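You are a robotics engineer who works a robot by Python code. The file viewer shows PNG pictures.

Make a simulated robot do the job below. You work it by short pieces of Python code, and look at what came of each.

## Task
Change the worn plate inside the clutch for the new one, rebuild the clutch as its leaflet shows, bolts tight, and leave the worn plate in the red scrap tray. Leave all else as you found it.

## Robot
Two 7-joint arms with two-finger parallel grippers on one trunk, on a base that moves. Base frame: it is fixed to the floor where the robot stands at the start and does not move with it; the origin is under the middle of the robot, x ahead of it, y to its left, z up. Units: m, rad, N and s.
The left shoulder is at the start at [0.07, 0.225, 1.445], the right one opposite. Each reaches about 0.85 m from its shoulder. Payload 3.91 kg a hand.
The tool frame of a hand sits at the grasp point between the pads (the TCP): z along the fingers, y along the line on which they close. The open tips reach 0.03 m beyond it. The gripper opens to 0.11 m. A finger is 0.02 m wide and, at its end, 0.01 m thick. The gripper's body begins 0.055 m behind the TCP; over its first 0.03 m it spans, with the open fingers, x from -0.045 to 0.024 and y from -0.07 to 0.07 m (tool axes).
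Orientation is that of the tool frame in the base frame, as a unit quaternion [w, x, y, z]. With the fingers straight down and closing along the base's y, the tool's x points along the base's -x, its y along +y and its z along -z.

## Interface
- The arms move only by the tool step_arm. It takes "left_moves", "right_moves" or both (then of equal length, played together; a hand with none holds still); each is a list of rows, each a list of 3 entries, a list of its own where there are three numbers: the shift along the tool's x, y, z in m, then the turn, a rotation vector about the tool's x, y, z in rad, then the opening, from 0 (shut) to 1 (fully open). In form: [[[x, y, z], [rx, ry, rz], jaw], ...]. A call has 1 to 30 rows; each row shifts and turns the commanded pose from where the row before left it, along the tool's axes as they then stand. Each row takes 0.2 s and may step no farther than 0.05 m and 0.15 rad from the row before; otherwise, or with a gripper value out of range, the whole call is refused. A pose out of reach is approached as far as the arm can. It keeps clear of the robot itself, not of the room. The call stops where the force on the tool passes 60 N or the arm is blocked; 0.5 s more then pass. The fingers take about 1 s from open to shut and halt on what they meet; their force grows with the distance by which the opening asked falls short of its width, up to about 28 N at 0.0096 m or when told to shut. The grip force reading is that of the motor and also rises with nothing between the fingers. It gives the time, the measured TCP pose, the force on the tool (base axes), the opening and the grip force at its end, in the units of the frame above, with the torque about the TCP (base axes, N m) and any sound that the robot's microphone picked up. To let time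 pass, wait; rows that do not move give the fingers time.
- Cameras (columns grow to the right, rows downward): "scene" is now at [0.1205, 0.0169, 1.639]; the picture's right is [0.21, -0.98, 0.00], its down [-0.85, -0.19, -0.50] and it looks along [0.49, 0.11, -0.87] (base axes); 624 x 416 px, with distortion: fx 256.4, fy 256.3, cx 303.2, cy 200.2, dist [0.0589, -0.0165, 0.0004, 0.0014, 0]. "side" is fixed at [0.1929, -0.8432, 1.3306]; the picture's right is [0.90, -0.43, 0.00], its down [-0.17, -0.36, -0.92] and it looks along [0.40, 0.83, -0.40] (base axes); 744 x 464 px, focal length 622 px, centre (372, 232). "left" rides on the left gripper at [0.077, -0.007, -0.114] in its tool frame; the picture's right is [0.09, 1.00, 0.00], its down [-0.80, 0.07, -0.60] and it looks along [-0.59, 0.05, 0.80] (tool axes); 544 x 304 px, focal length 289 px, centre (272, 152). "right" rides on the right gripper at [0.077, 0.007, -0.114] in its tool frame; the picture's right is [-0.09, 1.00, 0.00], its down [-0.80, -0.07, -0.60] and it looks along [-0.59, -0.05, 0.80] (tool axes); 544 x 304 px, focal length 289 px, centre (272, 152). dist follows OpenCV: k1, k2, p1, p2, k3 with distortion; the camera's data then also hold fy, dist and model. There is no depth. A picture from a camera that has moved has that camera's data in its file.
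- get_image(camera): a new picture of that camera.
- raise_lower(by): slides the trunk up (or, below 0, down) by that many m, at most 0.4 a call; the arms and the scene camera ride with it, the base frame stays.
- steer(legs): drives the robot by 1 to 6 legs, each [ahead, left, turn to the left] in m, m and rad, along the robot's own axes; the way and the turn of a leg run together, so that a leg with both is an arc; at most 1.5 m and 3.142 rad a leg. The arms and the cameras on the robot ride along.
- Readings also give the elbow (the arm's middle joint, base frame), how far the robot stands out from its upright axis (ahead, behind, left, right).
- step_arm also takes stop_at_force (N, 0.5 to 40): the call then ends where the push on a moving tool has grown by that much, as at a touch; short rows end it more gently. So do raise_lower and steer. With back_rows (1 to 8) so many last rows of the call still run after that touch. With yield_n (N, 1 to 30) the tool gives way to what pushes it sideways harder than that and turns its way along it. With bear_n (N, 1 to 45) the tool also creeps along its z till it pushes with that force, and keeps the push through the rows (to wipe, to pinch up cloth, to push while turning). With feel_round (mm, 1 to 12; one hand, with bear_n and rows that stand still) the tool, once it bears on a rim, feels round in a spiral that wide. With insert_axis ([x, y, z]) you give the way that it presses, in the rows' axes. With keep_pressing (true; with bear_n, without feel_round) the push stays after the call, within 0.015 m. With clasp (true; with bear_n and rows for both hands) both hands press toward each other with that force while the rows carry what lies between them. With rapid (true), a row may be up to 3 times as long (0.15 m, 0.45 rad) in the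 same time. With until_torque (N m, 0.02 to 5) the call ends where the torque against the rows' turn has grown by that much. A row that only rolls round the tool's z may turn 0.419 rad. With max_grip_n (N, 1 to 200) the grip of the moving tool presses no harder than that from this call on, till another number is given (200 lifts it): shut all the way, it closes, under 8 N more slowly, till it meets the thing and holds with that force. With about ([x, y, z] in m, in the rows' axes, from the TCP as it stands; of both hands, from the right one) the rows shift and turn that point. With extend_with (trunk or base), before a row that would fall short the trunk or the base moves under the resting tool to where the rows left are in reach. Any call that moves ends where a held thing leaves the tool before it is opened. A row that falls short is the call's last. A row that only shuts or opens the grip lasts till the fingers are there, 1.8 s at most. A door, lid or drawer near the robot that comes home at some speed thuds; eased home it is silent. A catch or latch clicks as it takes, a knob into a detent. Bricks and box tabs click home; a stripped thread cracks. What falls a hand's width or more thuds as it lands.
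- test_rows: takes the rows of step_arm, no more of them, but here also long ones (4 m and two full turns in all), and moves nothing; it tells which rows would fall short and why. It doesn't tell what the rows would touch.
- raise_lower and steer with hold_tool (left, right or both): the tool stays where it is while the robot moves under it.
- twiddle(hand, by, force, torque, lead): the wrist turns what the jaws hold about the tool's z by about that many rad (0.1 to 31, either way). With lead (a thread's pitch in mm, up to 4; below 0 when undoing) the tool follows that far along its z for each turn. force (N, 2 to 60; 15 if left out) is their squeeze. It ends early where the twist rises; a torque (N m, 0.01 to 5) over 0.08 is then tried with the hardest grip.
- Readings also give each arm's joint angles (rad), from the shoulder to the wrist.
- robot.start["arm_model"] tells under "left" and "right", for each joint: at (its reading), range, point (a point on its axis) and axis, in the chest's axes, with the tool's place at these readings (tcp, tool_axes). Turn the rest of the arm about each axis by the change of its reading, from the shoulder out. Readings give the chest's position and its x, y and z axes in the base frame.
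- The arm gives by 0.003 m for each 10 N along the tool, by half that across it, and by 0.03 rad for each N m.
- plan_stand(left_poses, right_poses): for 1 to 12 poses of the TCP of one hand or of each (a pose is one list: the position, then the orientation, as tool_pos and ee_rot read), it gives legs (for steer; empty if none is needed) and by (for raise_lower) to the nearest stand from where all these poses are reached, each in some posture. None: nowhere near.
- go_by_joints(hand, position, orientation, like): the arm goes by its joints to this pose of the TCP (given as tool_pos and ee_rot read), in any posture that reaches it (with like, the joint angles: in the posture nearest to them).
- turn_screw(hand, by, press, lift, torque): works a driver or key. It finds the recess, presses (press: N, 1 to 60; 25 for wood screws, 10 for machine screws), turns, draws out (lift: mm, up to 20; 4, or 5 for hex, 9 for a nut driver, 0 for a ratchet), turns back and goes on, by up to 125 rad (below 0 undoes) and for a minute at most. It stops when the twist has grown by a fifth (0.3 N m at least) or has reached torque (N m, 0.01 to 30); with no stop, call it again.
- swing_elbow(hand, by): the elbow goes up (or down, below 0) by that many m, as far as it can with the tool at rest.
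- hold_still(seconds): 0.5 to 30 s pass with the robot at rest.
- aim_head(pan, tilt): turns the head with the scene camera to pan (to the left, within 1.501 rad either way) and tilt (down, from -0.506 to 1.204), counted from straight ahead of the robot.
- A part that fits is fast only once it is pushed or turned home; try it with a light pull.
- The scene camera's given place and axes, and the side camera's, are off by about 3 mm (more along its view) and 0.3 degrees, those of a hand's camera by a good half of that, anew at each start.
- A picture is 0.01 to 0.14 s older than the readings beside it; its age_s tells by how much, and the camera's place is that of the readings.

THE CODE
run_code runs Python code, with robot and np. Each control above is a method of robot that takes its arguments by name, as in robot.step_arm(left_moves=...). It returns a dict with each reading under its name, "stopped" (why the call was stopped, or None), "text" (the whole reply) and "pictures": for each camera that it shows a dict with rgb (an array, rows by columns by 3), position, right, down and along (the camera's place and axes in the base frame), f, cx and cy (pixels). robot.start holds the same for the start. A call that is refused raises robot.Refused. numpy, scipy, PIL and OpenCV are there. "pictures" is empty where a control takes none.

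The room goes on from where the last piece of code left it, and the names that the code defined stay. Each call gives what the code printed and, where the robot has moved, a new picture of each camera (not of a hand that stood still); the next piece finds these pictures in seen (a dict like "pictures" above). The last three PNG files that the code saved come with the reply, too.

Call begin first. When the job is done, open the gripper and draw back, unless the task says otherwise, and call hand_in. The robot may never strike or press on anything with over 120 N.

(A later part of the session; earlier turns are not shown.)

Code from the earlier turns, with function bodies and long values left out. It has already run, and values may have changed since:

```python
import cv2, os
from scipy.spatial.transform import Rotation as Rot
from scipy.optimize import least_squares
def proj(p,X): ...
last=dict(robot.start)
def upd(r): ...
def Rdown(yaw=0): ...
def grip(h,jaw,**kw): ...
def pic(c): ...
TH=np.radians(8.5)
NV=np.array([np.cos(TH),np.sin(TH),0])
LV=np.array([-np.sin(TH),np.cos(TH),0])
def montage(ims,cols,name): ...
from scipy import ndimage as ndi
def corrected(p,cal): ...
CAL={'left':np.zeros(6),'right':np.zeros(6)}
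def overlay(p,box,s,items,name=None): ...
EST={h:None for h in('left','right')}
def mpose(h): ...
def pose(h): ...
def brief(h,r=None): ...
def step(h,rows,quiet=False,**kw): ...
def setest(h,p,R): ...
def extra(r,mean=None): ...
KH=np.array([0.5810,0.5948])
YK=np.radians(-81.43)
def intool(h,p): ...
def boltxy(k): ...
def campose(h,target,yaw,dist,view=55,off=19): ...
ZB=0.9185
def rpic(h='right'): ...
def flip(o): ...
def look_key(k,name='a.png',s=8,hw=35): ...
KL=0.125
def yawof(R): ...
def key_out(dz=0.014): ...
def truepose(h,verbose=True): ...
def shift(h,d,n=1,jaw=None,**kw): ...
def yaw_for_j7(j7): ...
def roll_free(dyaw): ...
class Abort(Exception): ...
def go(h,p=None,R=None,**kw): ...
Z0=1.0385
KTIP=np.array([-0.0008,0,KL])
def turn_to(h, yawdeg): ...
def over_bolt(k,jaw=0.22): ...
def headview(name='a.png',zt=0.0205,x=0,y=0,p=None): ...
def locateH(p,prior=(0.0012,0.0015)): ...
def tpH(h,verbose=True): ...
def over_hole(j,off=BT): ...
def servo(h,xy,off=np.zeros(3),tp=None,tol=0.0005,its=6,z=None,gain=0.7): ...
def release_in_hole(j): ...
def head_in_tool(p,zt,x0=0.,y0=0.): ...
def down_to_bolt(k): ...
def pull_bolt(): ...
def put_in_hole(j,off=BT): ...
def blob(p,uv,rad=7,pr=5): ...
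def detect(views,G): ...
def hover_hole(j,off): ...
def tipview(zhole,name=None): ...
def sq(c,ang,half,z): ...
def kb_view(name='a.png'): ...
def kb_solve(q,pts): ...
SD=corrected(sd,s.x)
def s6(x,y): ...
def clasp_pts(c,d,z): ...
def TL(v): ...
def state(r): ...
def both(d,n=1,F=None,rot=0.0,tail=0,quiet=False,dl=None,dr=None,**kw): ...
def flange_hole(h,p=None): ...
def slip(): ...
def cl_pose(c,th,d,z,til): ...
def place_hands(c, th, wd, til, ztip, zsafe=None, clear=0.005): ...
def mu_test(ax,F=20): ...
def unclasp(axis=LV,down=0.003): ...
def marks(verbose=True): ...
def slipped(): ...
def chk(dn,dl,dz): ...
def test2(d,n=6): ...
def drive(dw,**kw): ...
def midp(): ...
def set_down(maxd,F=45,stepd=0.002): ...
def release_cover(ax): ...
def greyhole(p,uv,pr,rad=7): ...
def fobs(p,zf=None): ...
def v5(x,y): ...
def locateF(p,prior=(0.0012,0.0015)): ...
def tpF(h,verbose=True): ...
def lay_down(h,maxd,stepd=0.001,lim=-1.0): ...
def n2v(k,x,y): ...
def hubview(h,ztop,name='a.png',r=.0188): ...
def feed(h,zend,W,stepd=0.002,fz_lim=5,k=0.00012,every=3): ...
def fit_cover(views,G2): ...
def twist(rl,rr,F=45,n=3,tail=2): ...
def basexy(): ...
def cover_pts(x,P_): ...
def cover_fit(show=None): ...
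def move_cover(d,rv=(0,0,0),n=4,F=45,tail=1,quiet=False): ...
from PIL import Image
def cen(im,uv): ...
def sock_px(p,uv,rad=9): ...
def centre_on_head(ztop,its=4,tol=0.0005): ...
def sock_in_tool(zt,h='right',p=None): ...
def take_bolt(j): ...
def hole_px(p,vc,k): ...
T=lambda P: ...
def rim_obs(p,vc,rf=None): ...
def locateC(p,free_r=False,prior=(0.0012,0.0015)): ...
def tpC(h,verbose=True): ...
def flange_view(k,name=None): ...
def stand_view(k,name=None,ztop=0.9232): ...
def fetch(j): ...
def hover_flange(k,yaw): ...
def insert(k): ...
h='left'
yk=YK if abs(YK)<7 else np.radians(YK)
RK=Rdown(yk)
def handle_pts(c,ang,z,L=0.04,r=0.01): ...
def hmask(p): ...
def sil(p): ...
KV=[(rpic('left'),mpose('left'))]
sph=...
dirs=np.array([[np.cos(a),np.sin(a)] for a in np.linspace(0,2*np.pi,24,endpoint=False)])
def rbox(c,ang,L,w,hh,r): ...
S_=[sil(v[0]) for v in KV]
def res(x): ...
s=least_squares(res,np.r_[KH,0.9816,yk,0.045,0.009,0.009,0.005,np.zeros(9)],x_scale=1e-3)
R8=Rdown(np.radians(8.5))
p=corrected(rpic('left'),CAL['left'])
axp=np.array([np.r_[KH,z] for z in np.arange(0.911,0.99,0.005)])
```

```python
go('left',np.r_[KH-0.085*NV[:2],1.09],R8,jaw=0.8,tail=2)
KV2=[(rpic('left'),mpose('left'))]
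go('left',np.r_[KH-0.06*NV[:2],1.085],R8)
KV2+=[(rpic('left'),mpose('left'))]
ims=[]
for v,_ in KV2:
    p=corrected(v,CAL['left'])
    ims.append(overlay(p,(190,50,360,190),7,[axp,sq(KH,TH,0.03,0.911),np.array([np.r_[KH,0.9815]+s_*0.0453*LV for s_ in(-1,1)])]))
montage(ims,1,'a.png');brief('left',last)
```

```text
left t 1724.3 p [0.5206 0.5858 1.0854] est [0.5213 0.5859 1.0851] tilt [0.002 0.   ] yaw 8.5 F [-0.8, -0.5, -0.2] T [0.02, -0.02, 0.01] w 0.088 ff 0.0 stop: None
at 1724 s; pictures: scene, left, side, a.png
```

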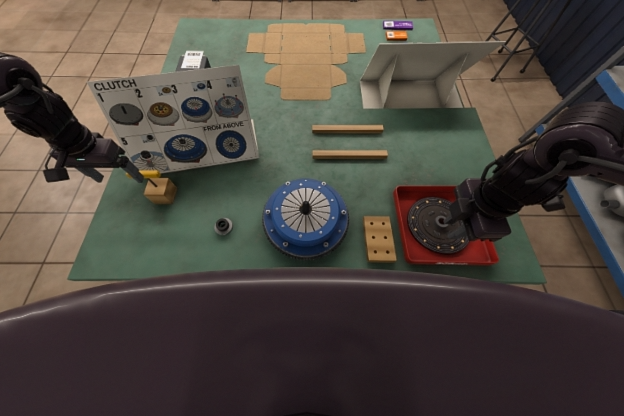

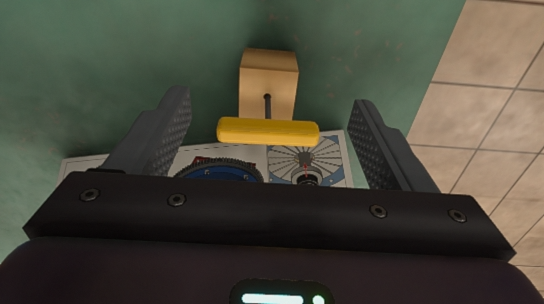

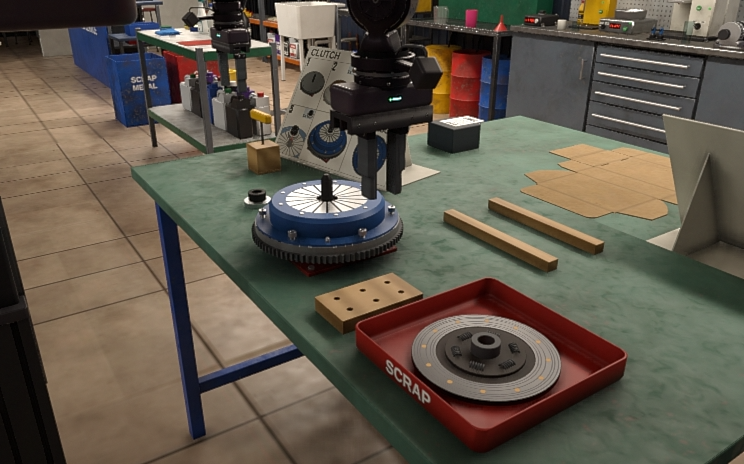

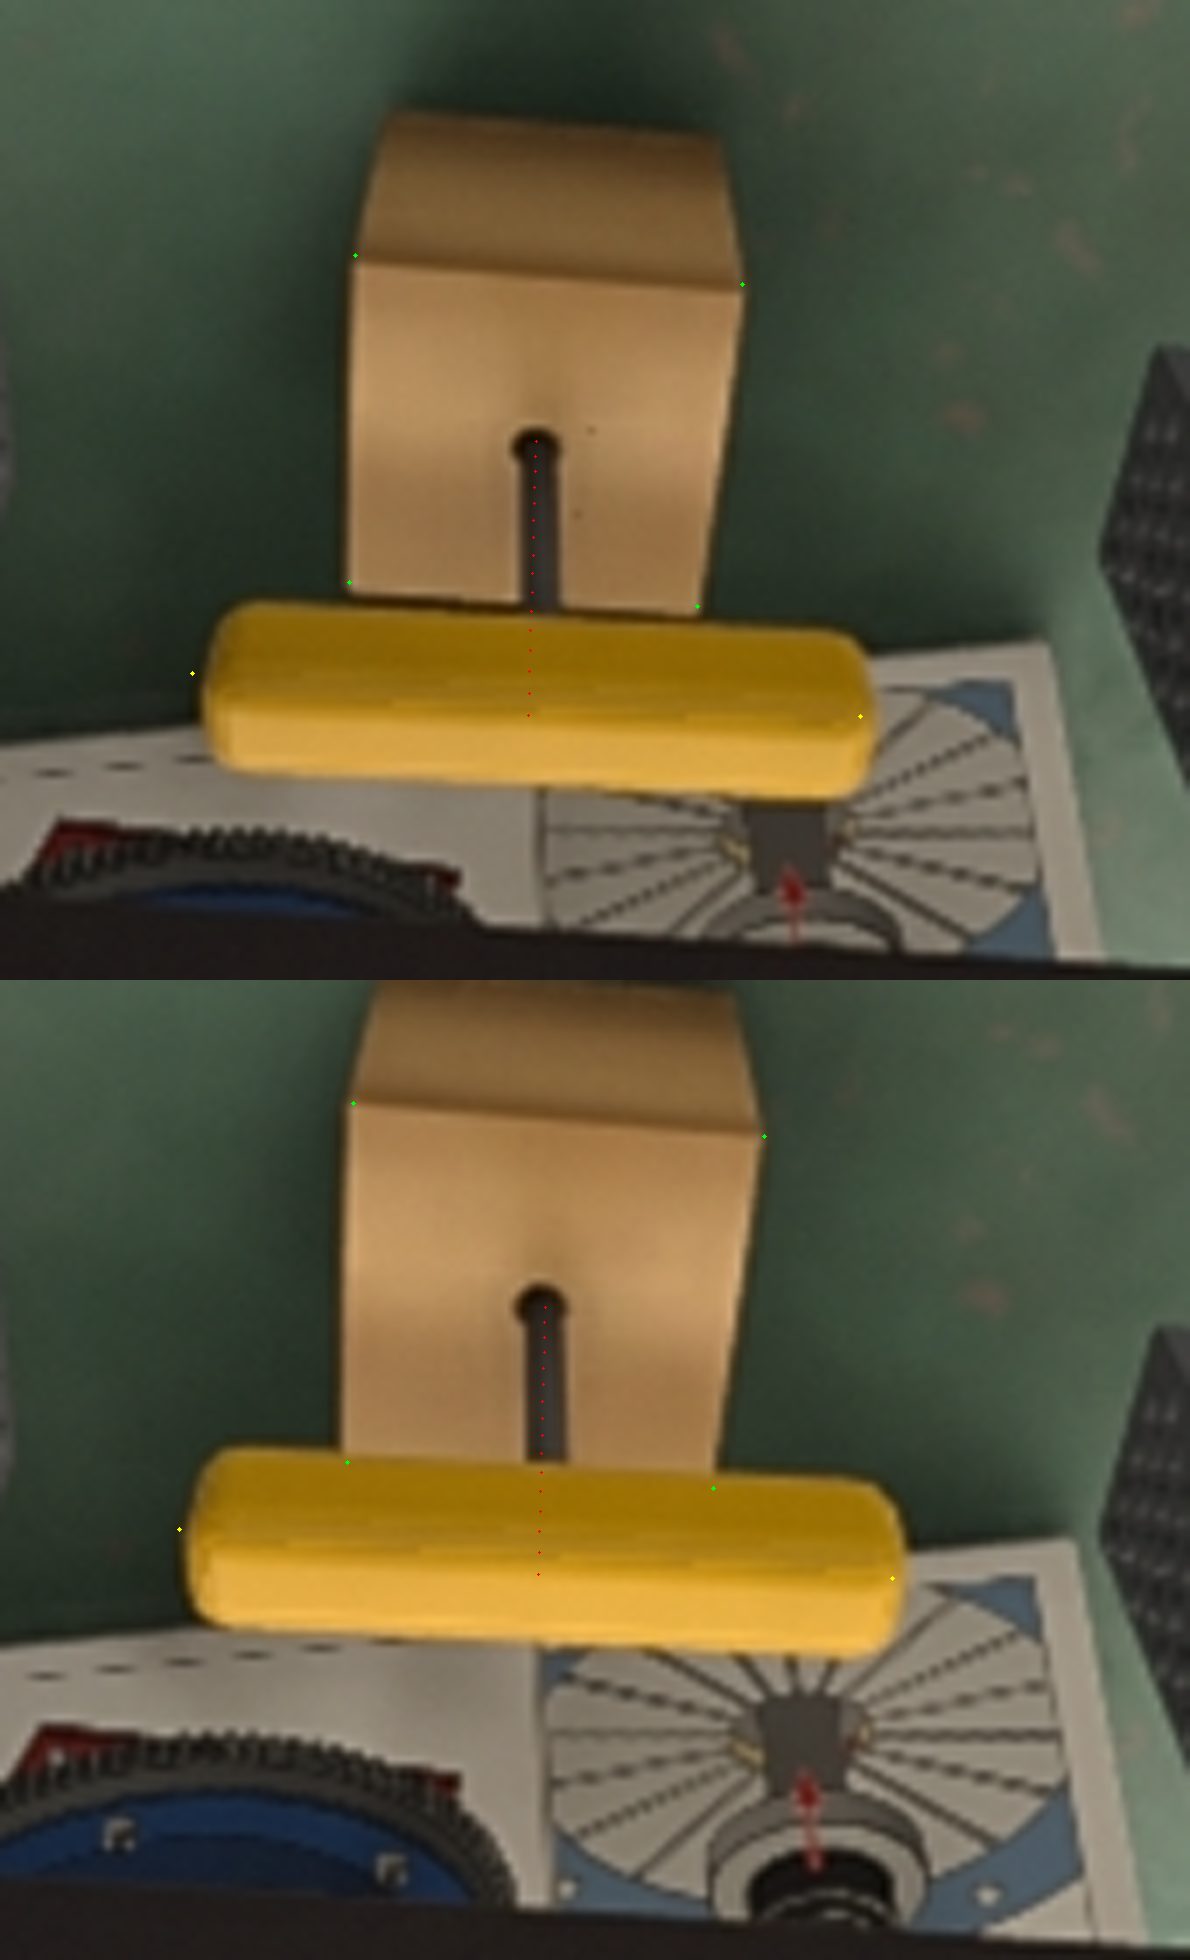

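```python
h='left'
turn_to(h,np.degrees(yk))
zd=np.array([0,0,-1.0])-0.016*np.r_[LV[:2],0];zd/=np.linalg.norm(zd)
RKT=Rot.from_rotvec(np.cross([0,0,-1.0],zd)).as_matrix()@RK
HC=np.array([0.5810,0.5962,0.9816])
go(h,HC-0.08*zd,RKT,jaw=0.36);go(h,HC-0.038*zd,RKT,st=0.012)
DIM=s.x[4:8].copy()
def handle_in_tool(zfix=None):
    v=rpic('left');q=intool('left',v);S1=sil(v)
    def res(x):
        P=proj(q,rbox(np.zeros(3),x[3],*DIM)@Rot.from_rotvec([0,x[4],0]).as_matrix().T+x[:3]);e=(P@dirs.T).max(0)-(S1@dirs.T).max(0)
        if S1[:,1].max()>172: e=e*(dirs[:,1]<0.05)
        return np.r_[e/0.4,(x[2]-zfix)/0.001,x[4]/0.01]
    s=least_squares(res,np.r_[0,0,zfix,0,0],x_scale=1e-3);print('handle in tool',(s.x*1000).round(1),'cost %.1f'%s.cost);return s.x
x=handle_in_tool(0.038)
go(h,HC,RKT,st=0.006,stop_at_force=5)
x=handle_in_tool(0.0);brief(h,last)
```

```text
handle in tool [-1.4  2.1 38.   1.2  3. ] cost 7.9
handle in tool [ -0.6   2.   -1.  -28.    0.9] cost 6.9
left t 1730.4 p [0.5791 0.5971 0.9816] est [0.5804 0.5965 0.9816] tilt [-0.002 -0.017] yaw -81.6 F [0.3, -0.1, 0.4] T [-0.02, 0.01, 0.0] w 0.0392 ff 0.0 stop: None
at 1730 s; pictures: scene, left, side
```

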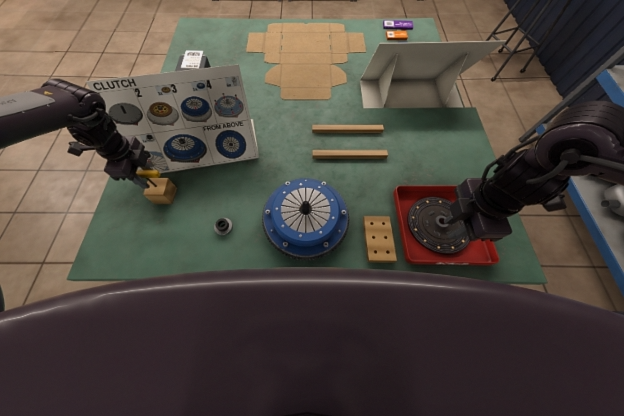

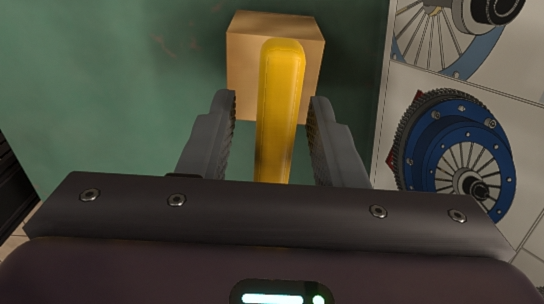

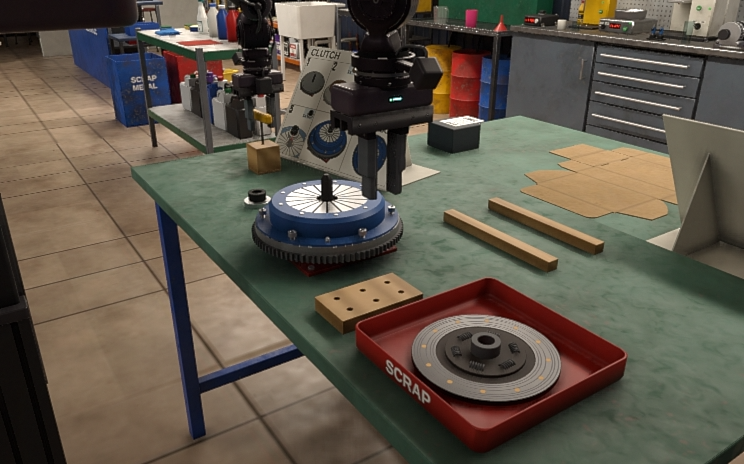

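```python
step(h,[[[0,0.0016,0],[0,0,0],0.36]],quiet=True)
x=handle_in_tool(0.0)
grip(h,0.0,max_grip_n=200);x=handle_in_tool(0.0)
step(h,[[[0,0,-0.005],[0,0,0],0.0]]*14,stop_at_force=5)
p,R=pose(h);go(h,p+[0,0,0.07],Rdown(yawof(R)));x=handle_in_tool(0.0);brief(h,last)
```

```text
handle in tool [ -0.9   0.5  -1.1 -23.7   3.5] cost 6.6
left t 1732.0 p [0.5816 0.5968 0.981 ] est [0.5818 0.5967 0.9813] tilt [-0.003 -0.016] yaw -81.6 F [-0.4, 0.1, -0.6] T [-0.01, 0.0, 0.0] w 0.0173 ff 28.2 stop: None
   >> left_mean force: [-0.2, -0.19, 0.09] | right_mean force: [-0.11, -0.14, -0.3]
handle in tool [ -0.    1.3  28.6 -22.  499.6] cost 2047.7
left t 1735.3 p [0.5797 0.5989 1.0525] est [0.5813 0.5981 1.0517] tilt [-0.002 -0.017] yaw -81.6 F [0.5, 0.6, -0.6] T [0.01, -0.01, -0.03] w 0.0176 ff 28.0 stop: None
handle in tool [  2.1   2.1  28.6 -54.6 576.9] cost 2329.3
left t 1736.3 p [0.5812 0.5989 1.1218] est [0.5813 0.5984 1.1217] tilt [ 0.002 -0.004] yaw -81.6 F [-0.1, -0.2, 0.1] T [0.03, 0.01, 0.01] w 0.0176 ff 27.2 stop: None
at 1736 s; pictures: scene, left, side
```

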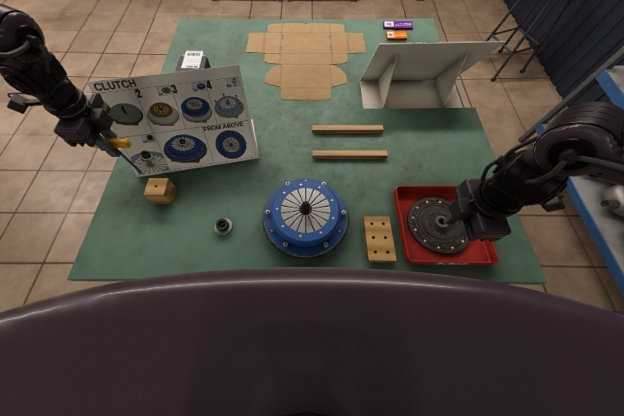

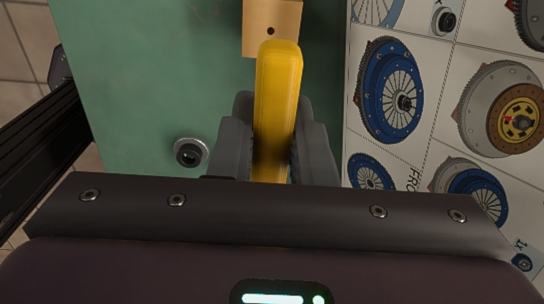

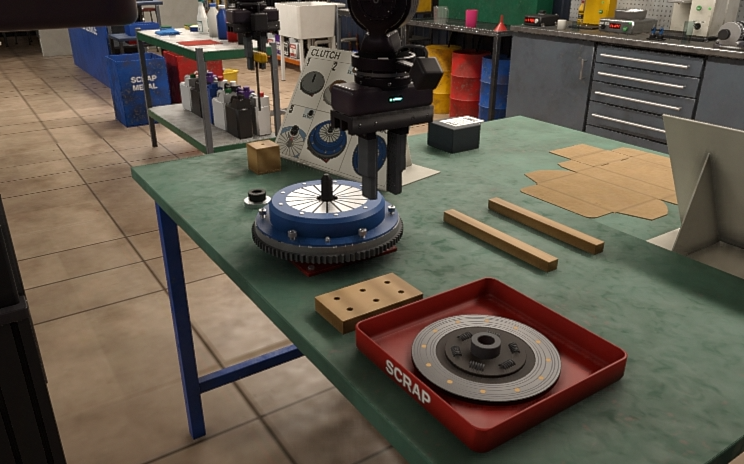

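```python
h='left'
p,R=pose(h);go(h,[0.53,0.40,1.14],Rdown(yawof(R)));roll_free(yaw_for_j7(-0.5));y=yawof(pose(h)[1])
go(h,[0.50,0.03,1.14],Rdown(y));go(h,[0.50,0.03,1.095],Rdown(y))
KM=[]
for j7 in(-2.2,-1.1,0.0,1.1,2.2):
    roll_free(yaw_for_j7(j7));t,R,n,w=truepose(h,False)
    im=np.mean([pic('side')['rgb'].astype(np.float32) for i in range(2)],0)
    KM.append((t,R,n,im,mpose(h)));print(j7,n,t,R[:2,2].round(4),last['left_joint angles'])
ims=[]
for t,R,n,im,_ in KM:
    sd=dict(SD);sd['rgb']=im.astype(np.uint8);uv=proj(sd,t+R@[0,0,KL])
    ims.append(overlay(sd,(uv[0]-12,uv[1]-60,uv[0]+12,uv[1]+12),12,[np.array([t+R@[0,0,z] for z in np.arange(0.03,KL+.001,0.005)])]))
montage(ims,5,'a.png')
```

```text
-2.2 5 [0.4995 0.0294 1.0927] [-0.0009  0.0066] [1.929, -0.187, -2.155, 1.724, -0.883, 0.253, -2.051]
-1.1 6 [0.501  0.0294 1.0934] [-0.0014  0.0014] [1.785, -0.108, -2.025, 1.7, -1.073, 0.147, -1.196]
0.0 3 [0.5007 0.0294 1.0923] [0.0009 0.004 ] [1.665, -0.066, -1.918, 1.667, -1.213, 0.056, -0.073]
1.1 2 [0.501  0.0298 1.0925] [-0.0024  0.0083] [1.663, -0.068, -1.915, 1.658, -1.22, 0.061, 1.096]
2.2 5 [0.5    0.0293 1.0921] [-0.0014  0.0089] [1.681, -0.077, -1.939, 1.663, -1.192, 0.073, 2.215]
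at 1750 s; pictures: scene, left, side, a.png
```

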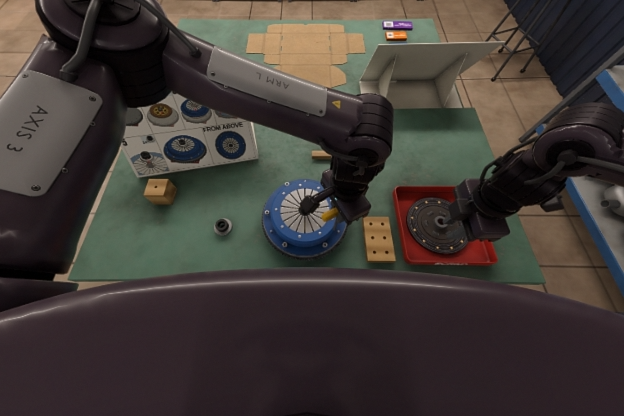

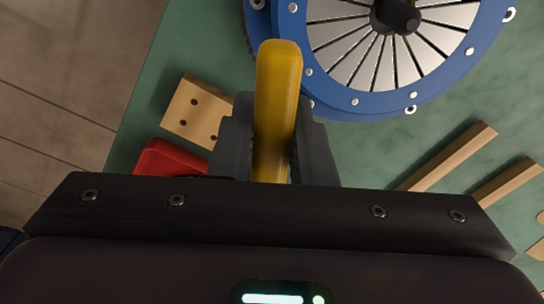

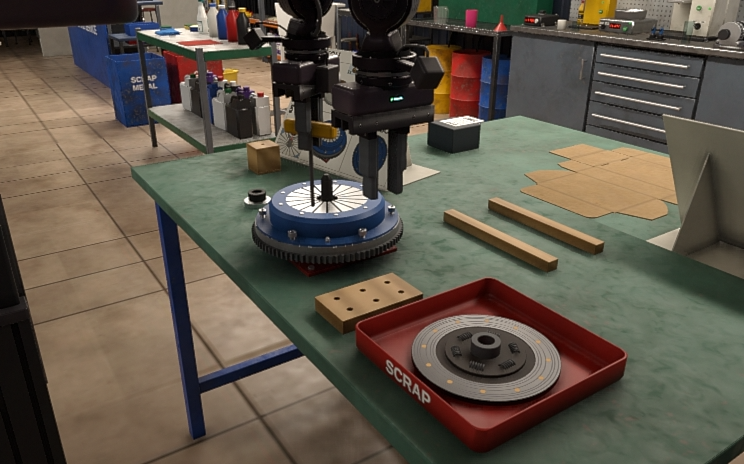

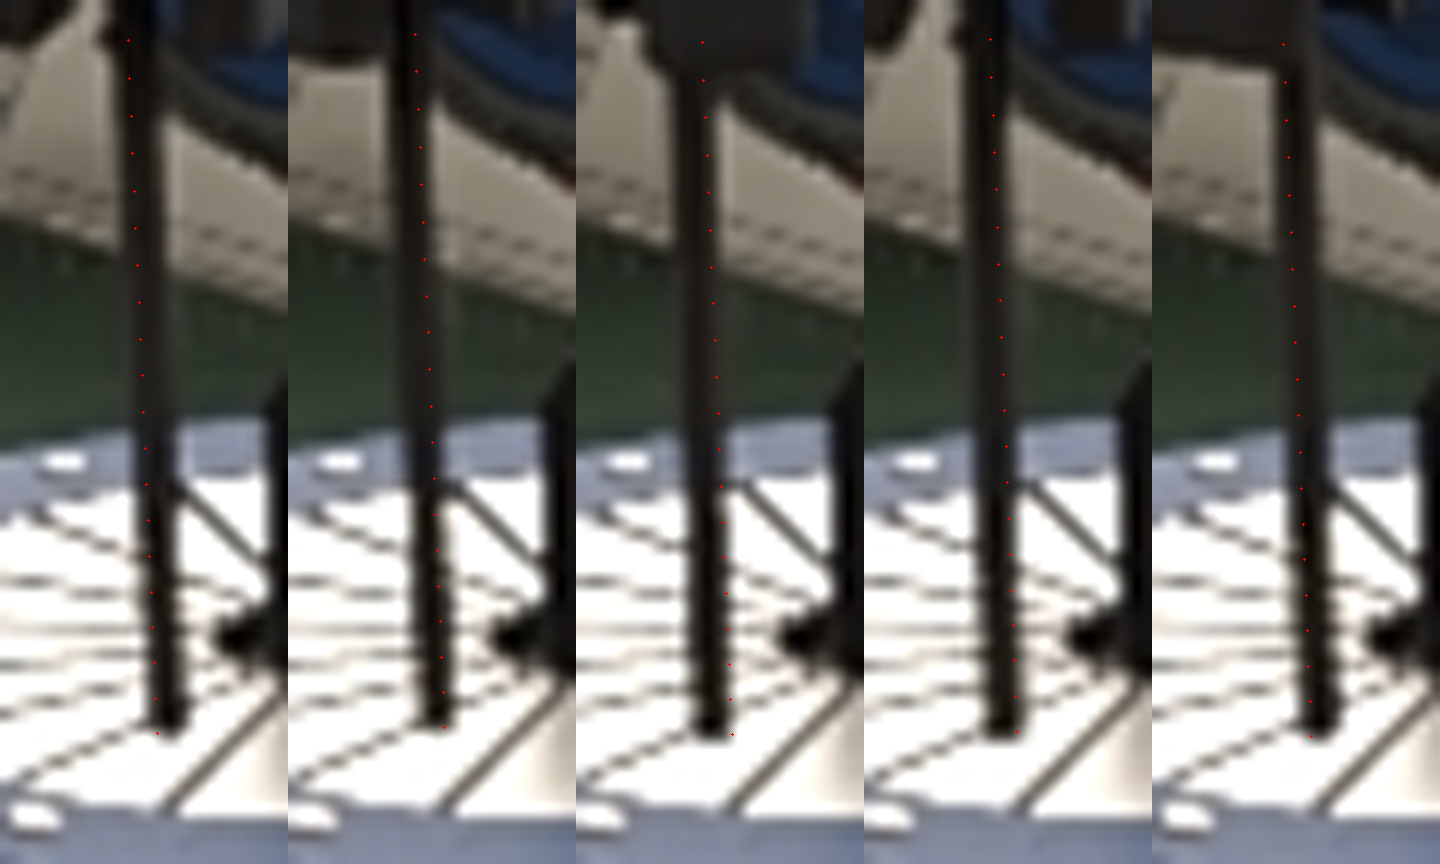

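```python
def shaft_obs(t,R,im):
    g=im.mean(2);o=[]
    for z in list(np.arange(0.045,0.06,0.002))+list(np.arange(0.085,0.122,0.002)):
        uv=proj(SD,t+R@[0,0,z]);v=int(round(uv[1]));u0=int(round(uv[0]))-7;row=g[v,u0:u0+15]
        i=3+np.argmin(ndi.uniform_filter1d(row,3)[3:12]);lo=row[i]
        if i<4 or i>10: continue
        L,Rr=row[i-4:i-2].mean(),row[i+3:i+5].mean()
        if min(L,Rr)<lo+50 or abs(L-Rr)>25: continue
        wl=np.clip((L-row[i-3:i])/(L-lo),0,1).sum();wr=np.clip((Rr-row[i+1:i+4])/(Rr-lo),0,1).sum()
        o.append((z,u0+i+(wr-wl)/2,v))
    return o
OB=[shaft_obs(t,R,im) for t,R,n,im,_ in KM];print([len(o) for o in OB])
def res(x,which):
    o=[]
    for (t,R,n,im,mp),ob in zip(KM,OB):
        if which: t,R=mp
        for z,u,v in ob:
            P=t+R@[x[0]+x[2]*(z-KL),x[1]+x[3]*(z-KL),z];uv=proj(SD,P)
            o.append((uv[0]+x[4]+x[5]*(z-KL)+0.045*(v-uv[1])-u))
    return np.array(o)
for which in(0,1):
    s2=least_squares(res,np.zeros(6),args=(which,),x_scale=[1e-3]*2+[1e-2]*2+[1,10],loss='soft_l1',f_scale=0.3);print((s2.x[:4]*1000).round(1),s2.x[4:].round(2),s2.fun.std().round(2))
```

```text
[10, 11, 13, 15, 13]
[ -2.1  -1.2  -5.4 -11.2] [-0.17  1.07] 0.19
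[-1.1 -1.2 -0.2 -3.4] [-0.41 -3.29] 0.33
at 1750 s; pictures: none, as the robot has not moved
```

```python
KTIP=np.array([-0.0020,-0.0012,0.125]);CR=np.array([-0.0015,-0.0012,0])
def orbit(a,n):
    d=a/n;sh=CR-Rot.from_rotvec([0,0,d]).as_matrix()@CR
    return [[list(sh),[0,0,d],0.0] for i in range(n)]
def roll_free(dyaw):
    n=max(1,int(np.ceil(abs(dyaw)/0.4)))
    return step('left',[[[0,0,0],[0,0,-dyaw/n],0.0]]*n,quiet=True)
def over_xy(k):
    R=Rdown(yawof(pose('left')[1]));return boltxy(k)-(R@KTIP)[:2],R
def aim(k,ztcp,its=3,tol=0.0005):
    log=[]
    for it in range(its):
        t,R,n,w=truepose('left',False)
        if n<2: t,R,n,w=tpC('left',False)
        tip=t+R@KTIP;e=np.r_[boltxy(k)-tip[:2],ztcp-t[2]];log.append('%d:%s'%(n,(e*1000).round(1)))
        if np.linalg.norm(e[:2])>0.005: print(log);raise Abort('far off')
        if n>=2: setest('left',t,pose('left')[1])
        if (np.linalg.norm(e[:2])<tol and abs(e[2])<0.0012) or it==its-1: break
        shift('left',e*[.8,.8,1],quiet=True)
    return ' '.join(log)
def key_over(k,zb,j7=1.8,clear=0.003):
    p,R=pose('left');y=yawof(R)
    if np.linalg.norm(p[:2]-boltxy(k))>0.01:
        go('left',[p[0],p[1],max(p[2],1.08)],Rdown(y))
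        roll_free(yaw_for_j7(-0.3));y=yawof(pose('left')[1])
        go('left',[p[0],p[1],1.135],Rdown(y))
        go('left',np.r_[boltxy(k),1.135],Rdown(y))
        go('left',np.r_[boltxy(k),zb+KL+0.025],Rdown(y))
    roll_free(yaw_for_j7(j7));xy,R=over_xy(k)
    go('left',np.r_[xy,zb+KL+clear+0.003],R,st=0.01,stop_at_force=5)
    print('  over',k,aim(k,zb+KL+clear),last['left_joint angles'])
EST['right']=mpose('right')
pr,Rr=campose('right',np.r_[boltxy(3),0.94],np.radians(98.5),0.32);print(pr)
go('right',pr+[0,0,0.03],Rr,jaw=0.6);go('right',pr,Rr)
key_over(3,0.9232)
w,o=look_key(3,'a.png',s=12,hw=25)
```

```text
[ 0.6023 -0.1266  1.0766]
  over 3 2:[-0.1  0.3 -1.8] 2:[0.4 0.6 0. ] 2:[ 0.2 -0.3 -0.1] [1.545, -0.202, -1.936, 1.232, -1.218, 0.086, 1.644]
locate 3 [-0.8045 -0.3915  0.6817  0.6075 -0.6663  0.2801] rms 0.08414851970561471
at 1762 s; pictures: scene, right, left, side, a.png
```

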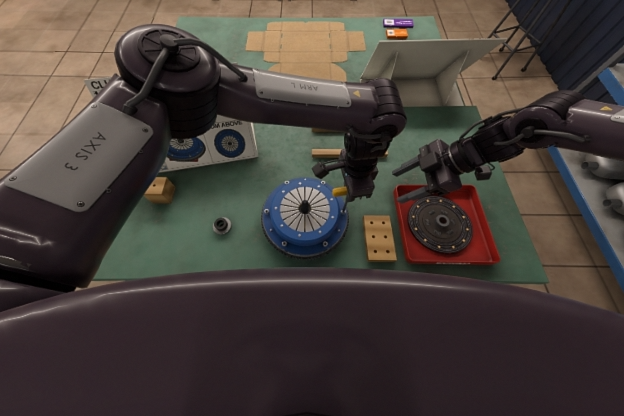

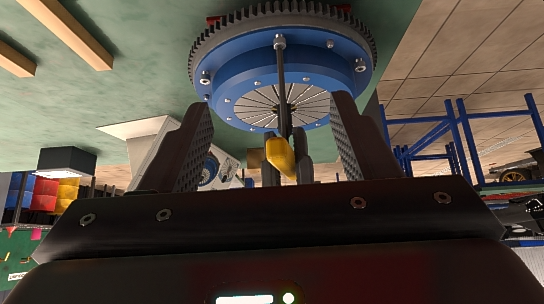

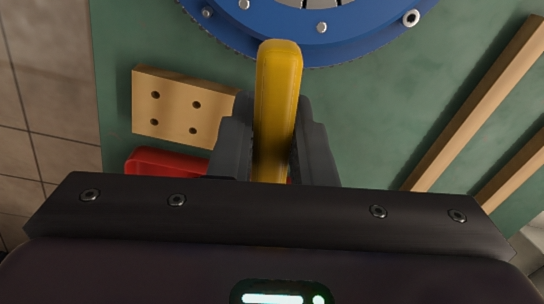

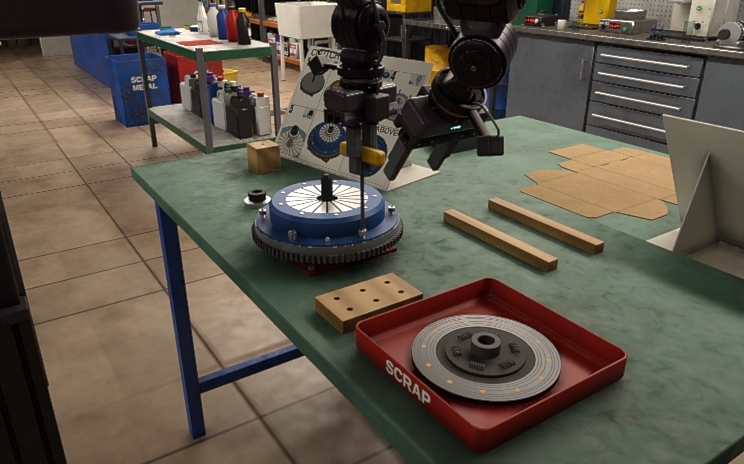

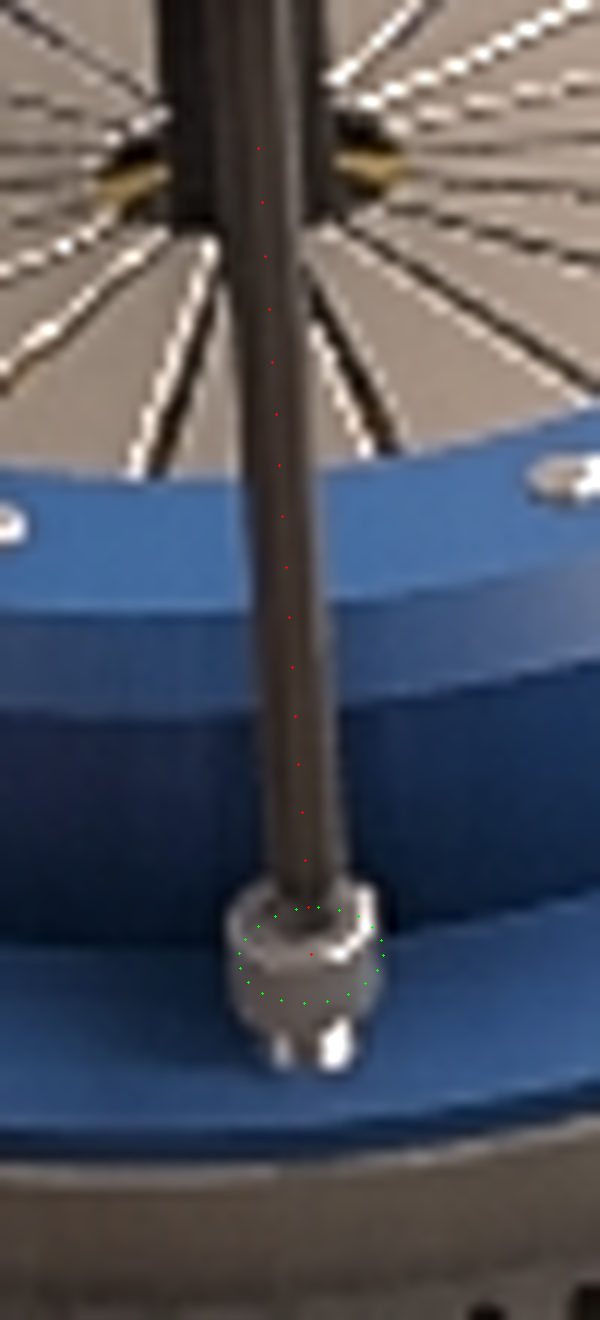

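```python
go('right',pr+[0.005,-0.03,0.015],Rr)
def wiggle_rows(a,n,rad=0.0011,cyc=3,jaw=0.0):
    p,R=pose('left');rows=[];prev=np.zeros(3);d=a/n;sh=CR-Rot.from_rotvec([0,0,d]).as_matrix()@CR
    for i in range(n):
        f=(i+1)/n;rr=rad*min(1,4*f,4*(1-f));cur=rr*np.array([np.cos(2*np.pi*cyc*f),np.sin(2*np.pi*cyc*f),0])
        rows.append([list(R.T@(cur-prev)+sh),[0,0,d],jaw]);prev=cur;R=R@Rot.from_rotvec([0,0,d]).as_matrix()
    return rows
def zest(k=None):
    t,R,nr,w=truepose('left',False)
    z=t[2] if nr>=3 else (t[2]+last['left_tool_pos'][2])/2
    if nr>=2: setest('left',t,pose('left')[1])
    return z,nr
def rep(tag,r):
    z,nr=zest();print('  ',tag,'rise %.1f (%d) meas %.1f'%((z-Z0)*1e3,nr,(last['left_tool_pos'][2]-Z0)*1e3),'F',last['left_force'],'T',last['left_ft_torque'],'w',last['left_gripper_width'],'j7',last['left_joint angles'][6],r['stopped'] or '');extra(r);return z
shift('left',[0,0,-0.0025],quiet=True)
r=step('left',orbit(0.1,5),bear_n=4,until_torque=0.15,quiet=True);z=rep('press',r)
ims=[look_key(3,None,s=10,hw=20)[1]]
if z>Z0+0.0047+0.002:
    r=step('left',wiggle_rows(1.15,24,cyc=4),bear_n=4,until_torque=0.15,quiet=True);z=rep('wiggle',r)
    ims.append(look_key(3,None,s=10,hw=20)[1])
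montage(ims,len(ims),'a.png')
```

```text
press rise 6.5 (2) meas 6.9 F [-0.9, -2.4, -0.1] T [-0.15, 0.19, -0.02] w 0.0176 j7 1.55 
locate 3 [ 0.426   0.5032  0.357  -0.8388  0.4965  0.6828] rms 0.09540207994038824
at 1765 s; pictures: scene, right, left, side, a.png
```

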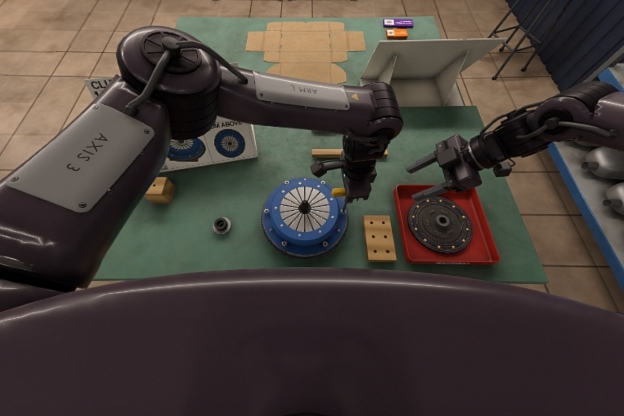

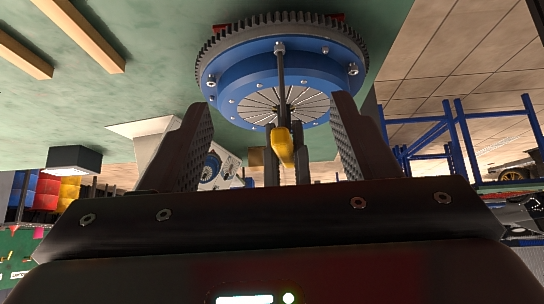

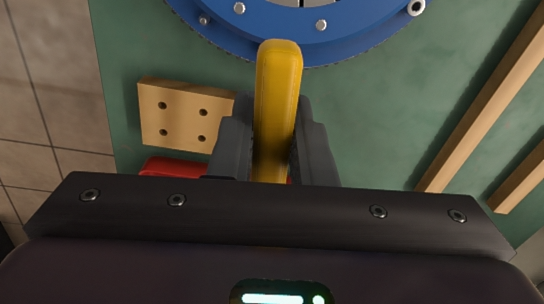

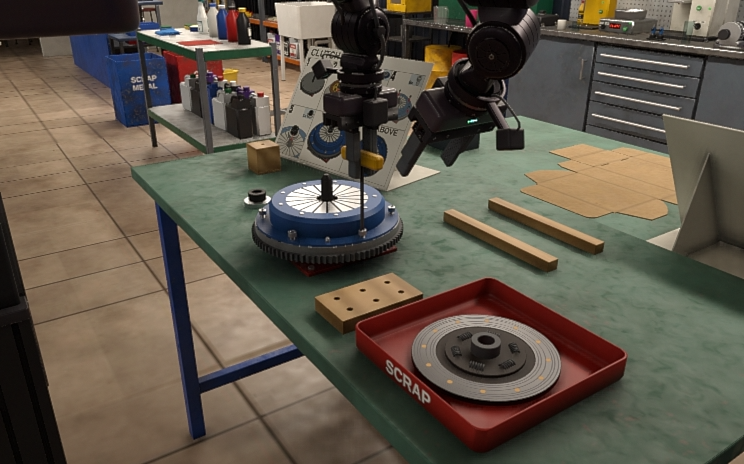

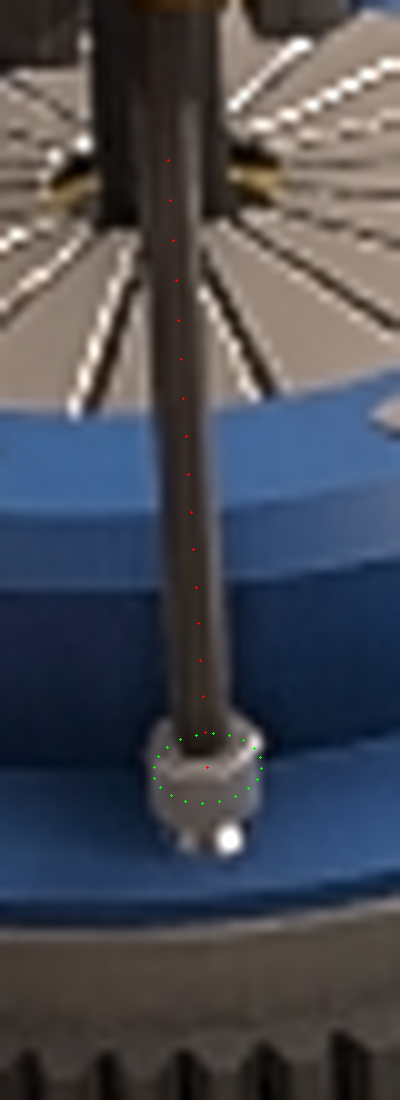

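```python
ims=[]
for i in range(3):
    r=step('left',orbit(1.35,5),bear_n=5,until_torque=0.15,quiet=True);z=rep('turn',r)
    if r['stopped']: break
ims.append(look_key(3,None,s=10,hw=20)[1])
montage(ims,len(ims),'a.png')
```

```text
turn rise 4.1 (4) meas 5.7 F [-1.5, 0.5, 3.4] T [-0.04, 0.14, 0.03] w 0.0176 j7 0.356 
left t 1767.7 p [0.5763 0.0026 1.0447] est [0.5763 0.0026 1.0447] tilt [-0.004 -0.005] yaw 138.7 F [-0.6, 0.3, -0.3] T [0.0, 0.08, 0.01] w 0.0176 ff 28.0 stop: stopped in row 5 (right hand): the arm was blocked; the commanded pose is now the measured one
   >> the left upper arm leant on something, up to 59 N | hardest press of base, trunk or arm so far: 50 N | stops so far: 1
   turn rise 5.3 (4) meas 6.2 F [-0.6, 0.3, -0.3] T [0.0, 0.08, 0.01] w 0.0176 j7 -0.616 stopped in row 5 (right hand): the arm was blocked; the commanded pose is now the measured one
   >> the left upper arm leant on something, up to 59 N | hardest press of base, trunk or arm so far: 50 N | stops so far: 1
locate 3 [ 0.6649  0.4571  0.203  -0.3482  0.6881  0.8884] rms 0.09353059805611064
at 1768 s; hardest press of base, trunk or arm so far: 50 N; pictures: scene, left, side, a.png
```

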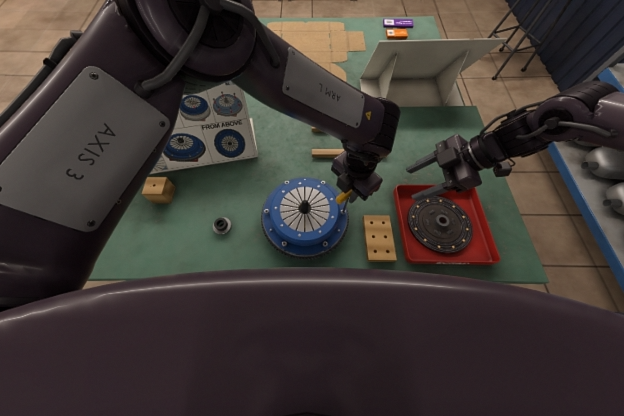

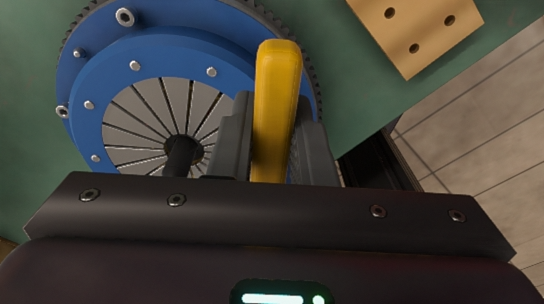

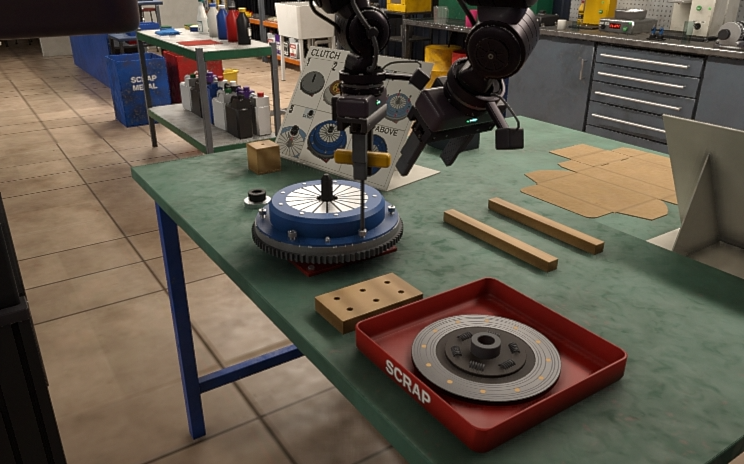

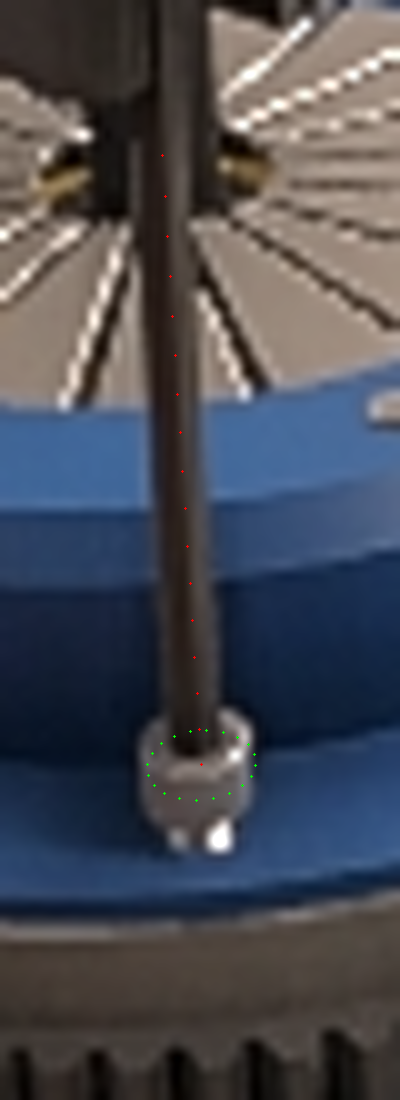

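```python
print(last['text'])
am=robot.start['arm_model']['left'];print(am if len(str(am))<3000 else str(am)[:3000])
```

```text
time: 1767.7
left_tool_pos: [0.5763, 0.0026, 1.0447]
left_ee_rot: [0.003, 0.936, -0.353, -0.001]
left_force: [-0.6, 0.3, -0.3]
left_ft_torque: [0.0, 0.08, 0.01]
left_gripper_width: 0.0176
left_finger_force: 28.0
left_joint angles: [1.857, -0.394, -2.382, 1.337, -0.696, 0.447, -0.616]
left_elbow: [0.4453, 0.2061, 1.4921]
right_tool_pos: [0.6073, -0.1556, 1.093]
right_ee_rot: [-0.204, 0.72, -0.62, -0.235]
right_force: [-1.3, -0.1, -0.2]
right_ft_torque: [-0.01, 0.0, -0.03]
right_gripper_width: 0.066
right_finger_force: 0.0
right_joint angles: [1.834, 1.267, -2.264, 1.778, -0.794, 0.534, 0.572]
right_elbow: [0.3805, -0.4139, 1.4436]
left joints allow a turn about the tool's z of: [0.0, -4.189]
the left upper arm leant on something, up to 59 N
trunk travel left (down, up): [-0.923, 0.017]
robot x, y, heading: [0.1283, 0.0555, 0.151]
stands out: [0.514, 0.265, 0.293, 0.582]
chest position: [0.1385, 0.0555, 1.4288]
chest axes: [[0.9886, 0.1508, -0.004], [-0.1508, 0.9886, 0.0025], [0.0043, -0.0019, 1.0]]
head pan, tilt: [-0.002, 1.1]
hardest press of base, trunk or arm so far: 50 N
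stops so far: 1
stopped in row 5 (right hand): the arm was blocked; the commanded pose is now the measured one
{'at': [-0.87284, 2.30645, 0.38118, 1.68494, -0.89623, 0.37455, 2.27643], 'range': [[-1.15192, 2.96706], [-0.40143, 2.56563], [-2.56563, 2.56563], [0.03491, 2.51327], [-1.46608, 1.46608], [-2.00713, 2.00713], [-3.00197, 3.00197]], 'point': [[0.0653, 0.1527, 0.0007], [0.0653, 0.2227, 0.0008], [0.1114, 0.2894, 0.0398], [0.2353, 0.4399, 0.1203], [0.4599, 0.3596, -0.0369], [0.4781, 0.3807, -0.1066], [0.4784, 0.3808, -0.1616]], 'axis': [[0.0, -1.0, -0.0016], [0.6451, 0.0012, -0.7641], [-0.5128, -0.7407, -0.4341], [-0.2859, 0.6241, -0.7272], [-0.6016, -0.7076, -0.3707], [-0.7611, 0.6486, -0.0029], [-0.0056, -0.0021, 1.0]], 'slides': [False, False, False, False, False, False, False], 'tcp': [0.4792, 0.381, -0.2966], 'tool_axes': [[-1.0, 0.0002, -0.0056], [0.0002, 1.0, 0.0021], [0.0056, 0.0021, -1.0]]}
at 1768 s; hardest press of base, trunk or arm so far: 50 N; pictures: none, as the robot has not moved
```

```python
r=upd(robot.swing_elbow(hand='left',by=-0.06));EST['left']=mpose('left');brief('left',r);extra(r);print(last['left_joint angles'],last['left_elbow'])
if not r['stopped']:
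    r=key_out(0.014);brief('left',r);extra(r);print(last['left_joint angles'],last['left_elbow'])
```

```text
left t 1768.9 p [0.5762 0.0024 1.0445] est [0.5762 0.0024 1.0445] tilt [-0.004 -0.   ] yaw 138.9 F [1.0, -0.8, -1.4] T [-0.01, -0.07, -0.01] w 0.0176 ff 28.2 stop: None
   >> the left upper arm leant on something, up to 26 N | hardest press of base, trunk or arm so far: 50 N | stops so far: 1
[1.616, -0.25, -2.058, 1.237, -1.107, 0.197, -0.918] [0.4618, 0.2412, 1.432]
left t 1770.6 p [0.5764 0.0042 1.0579] est [0.5763 0.0029 1.0583] tilt [-0.001 -0.002] yaw 138.7 F [0.4, -1.2, -0.8] T [-0.01, 0.03, 0.01] w 0.0174 ff 28.0 stop: None
   >> hardest press of base, trunk or arm so far: 50 N | stops so far: 1
[1.646, -0.236, -2.035, 1.267, -1.122, 0.208, -0.908] [0.4588, 0.248, 1.4363]
at 1771 s; hardest press of base, trunk or arm so far: 50 N; pictures: scene, left, side
```

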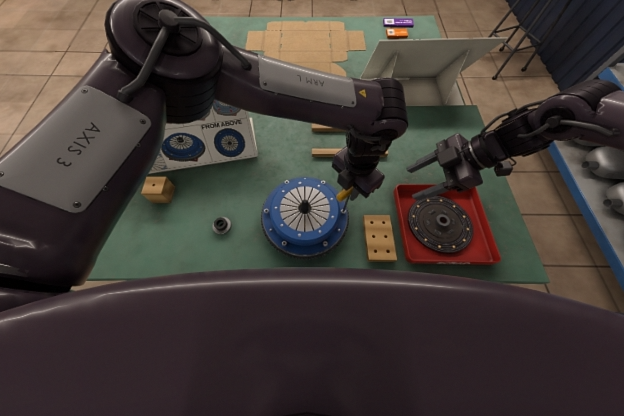

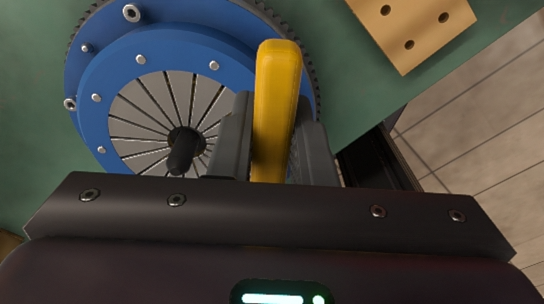

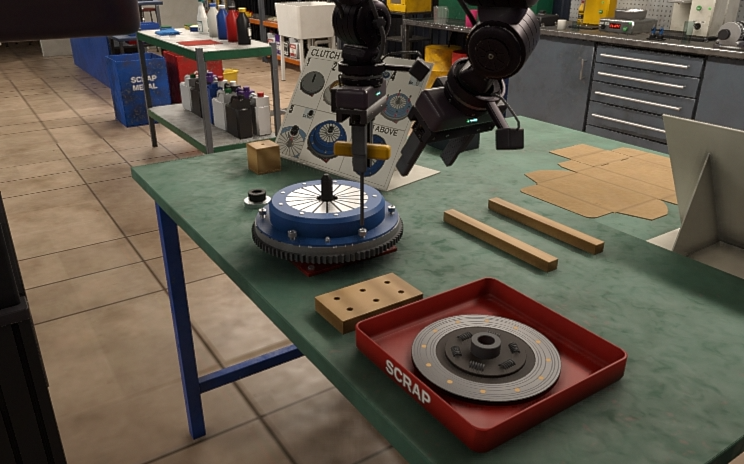

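```python
p,R=pose('left');go('left',[p[0],p[1],1.135],Rdown(yawof(R)))
go('left',np.r_[boltxy(0)+[-0.02,0.08],1.135],Rdown(yawof(R)));print(last['left_joint angles'],last['left_elbow'])
EST['right']=mpose('right');go('right',[0.52,-0.22,1.14],Rdown(np.radians(98.5)));print(last['right_joint angles'],last['right_elbow'])
r=upd(robot.aim_head(pan=-1.3,tilt=1.1));Image.fromarray(cv2.resize(pic('scene')['rgb'],None,fx=2,fy=2)).save('a.png')
r=upd(robot.aim_head(pan=-0.002,tilt=1.1));print(last['stands out'])
```

```text
[1.925, 0.777, -2.129, 2.019, -1.189, 0.096, -1.253] [0.3499, 0.5196, 1.5028]
[1.953, 1.442, -2.093, 2.234, -1.426, -0.056, 0.773] [0.3346, -0.4388, 1.4472]
[0.504, 0.265, 0.498, 0.592]
at 1779 s; hardest press of base, trunk or arm so far: 50 N; pictures: scene, right, left, side, a.png
```

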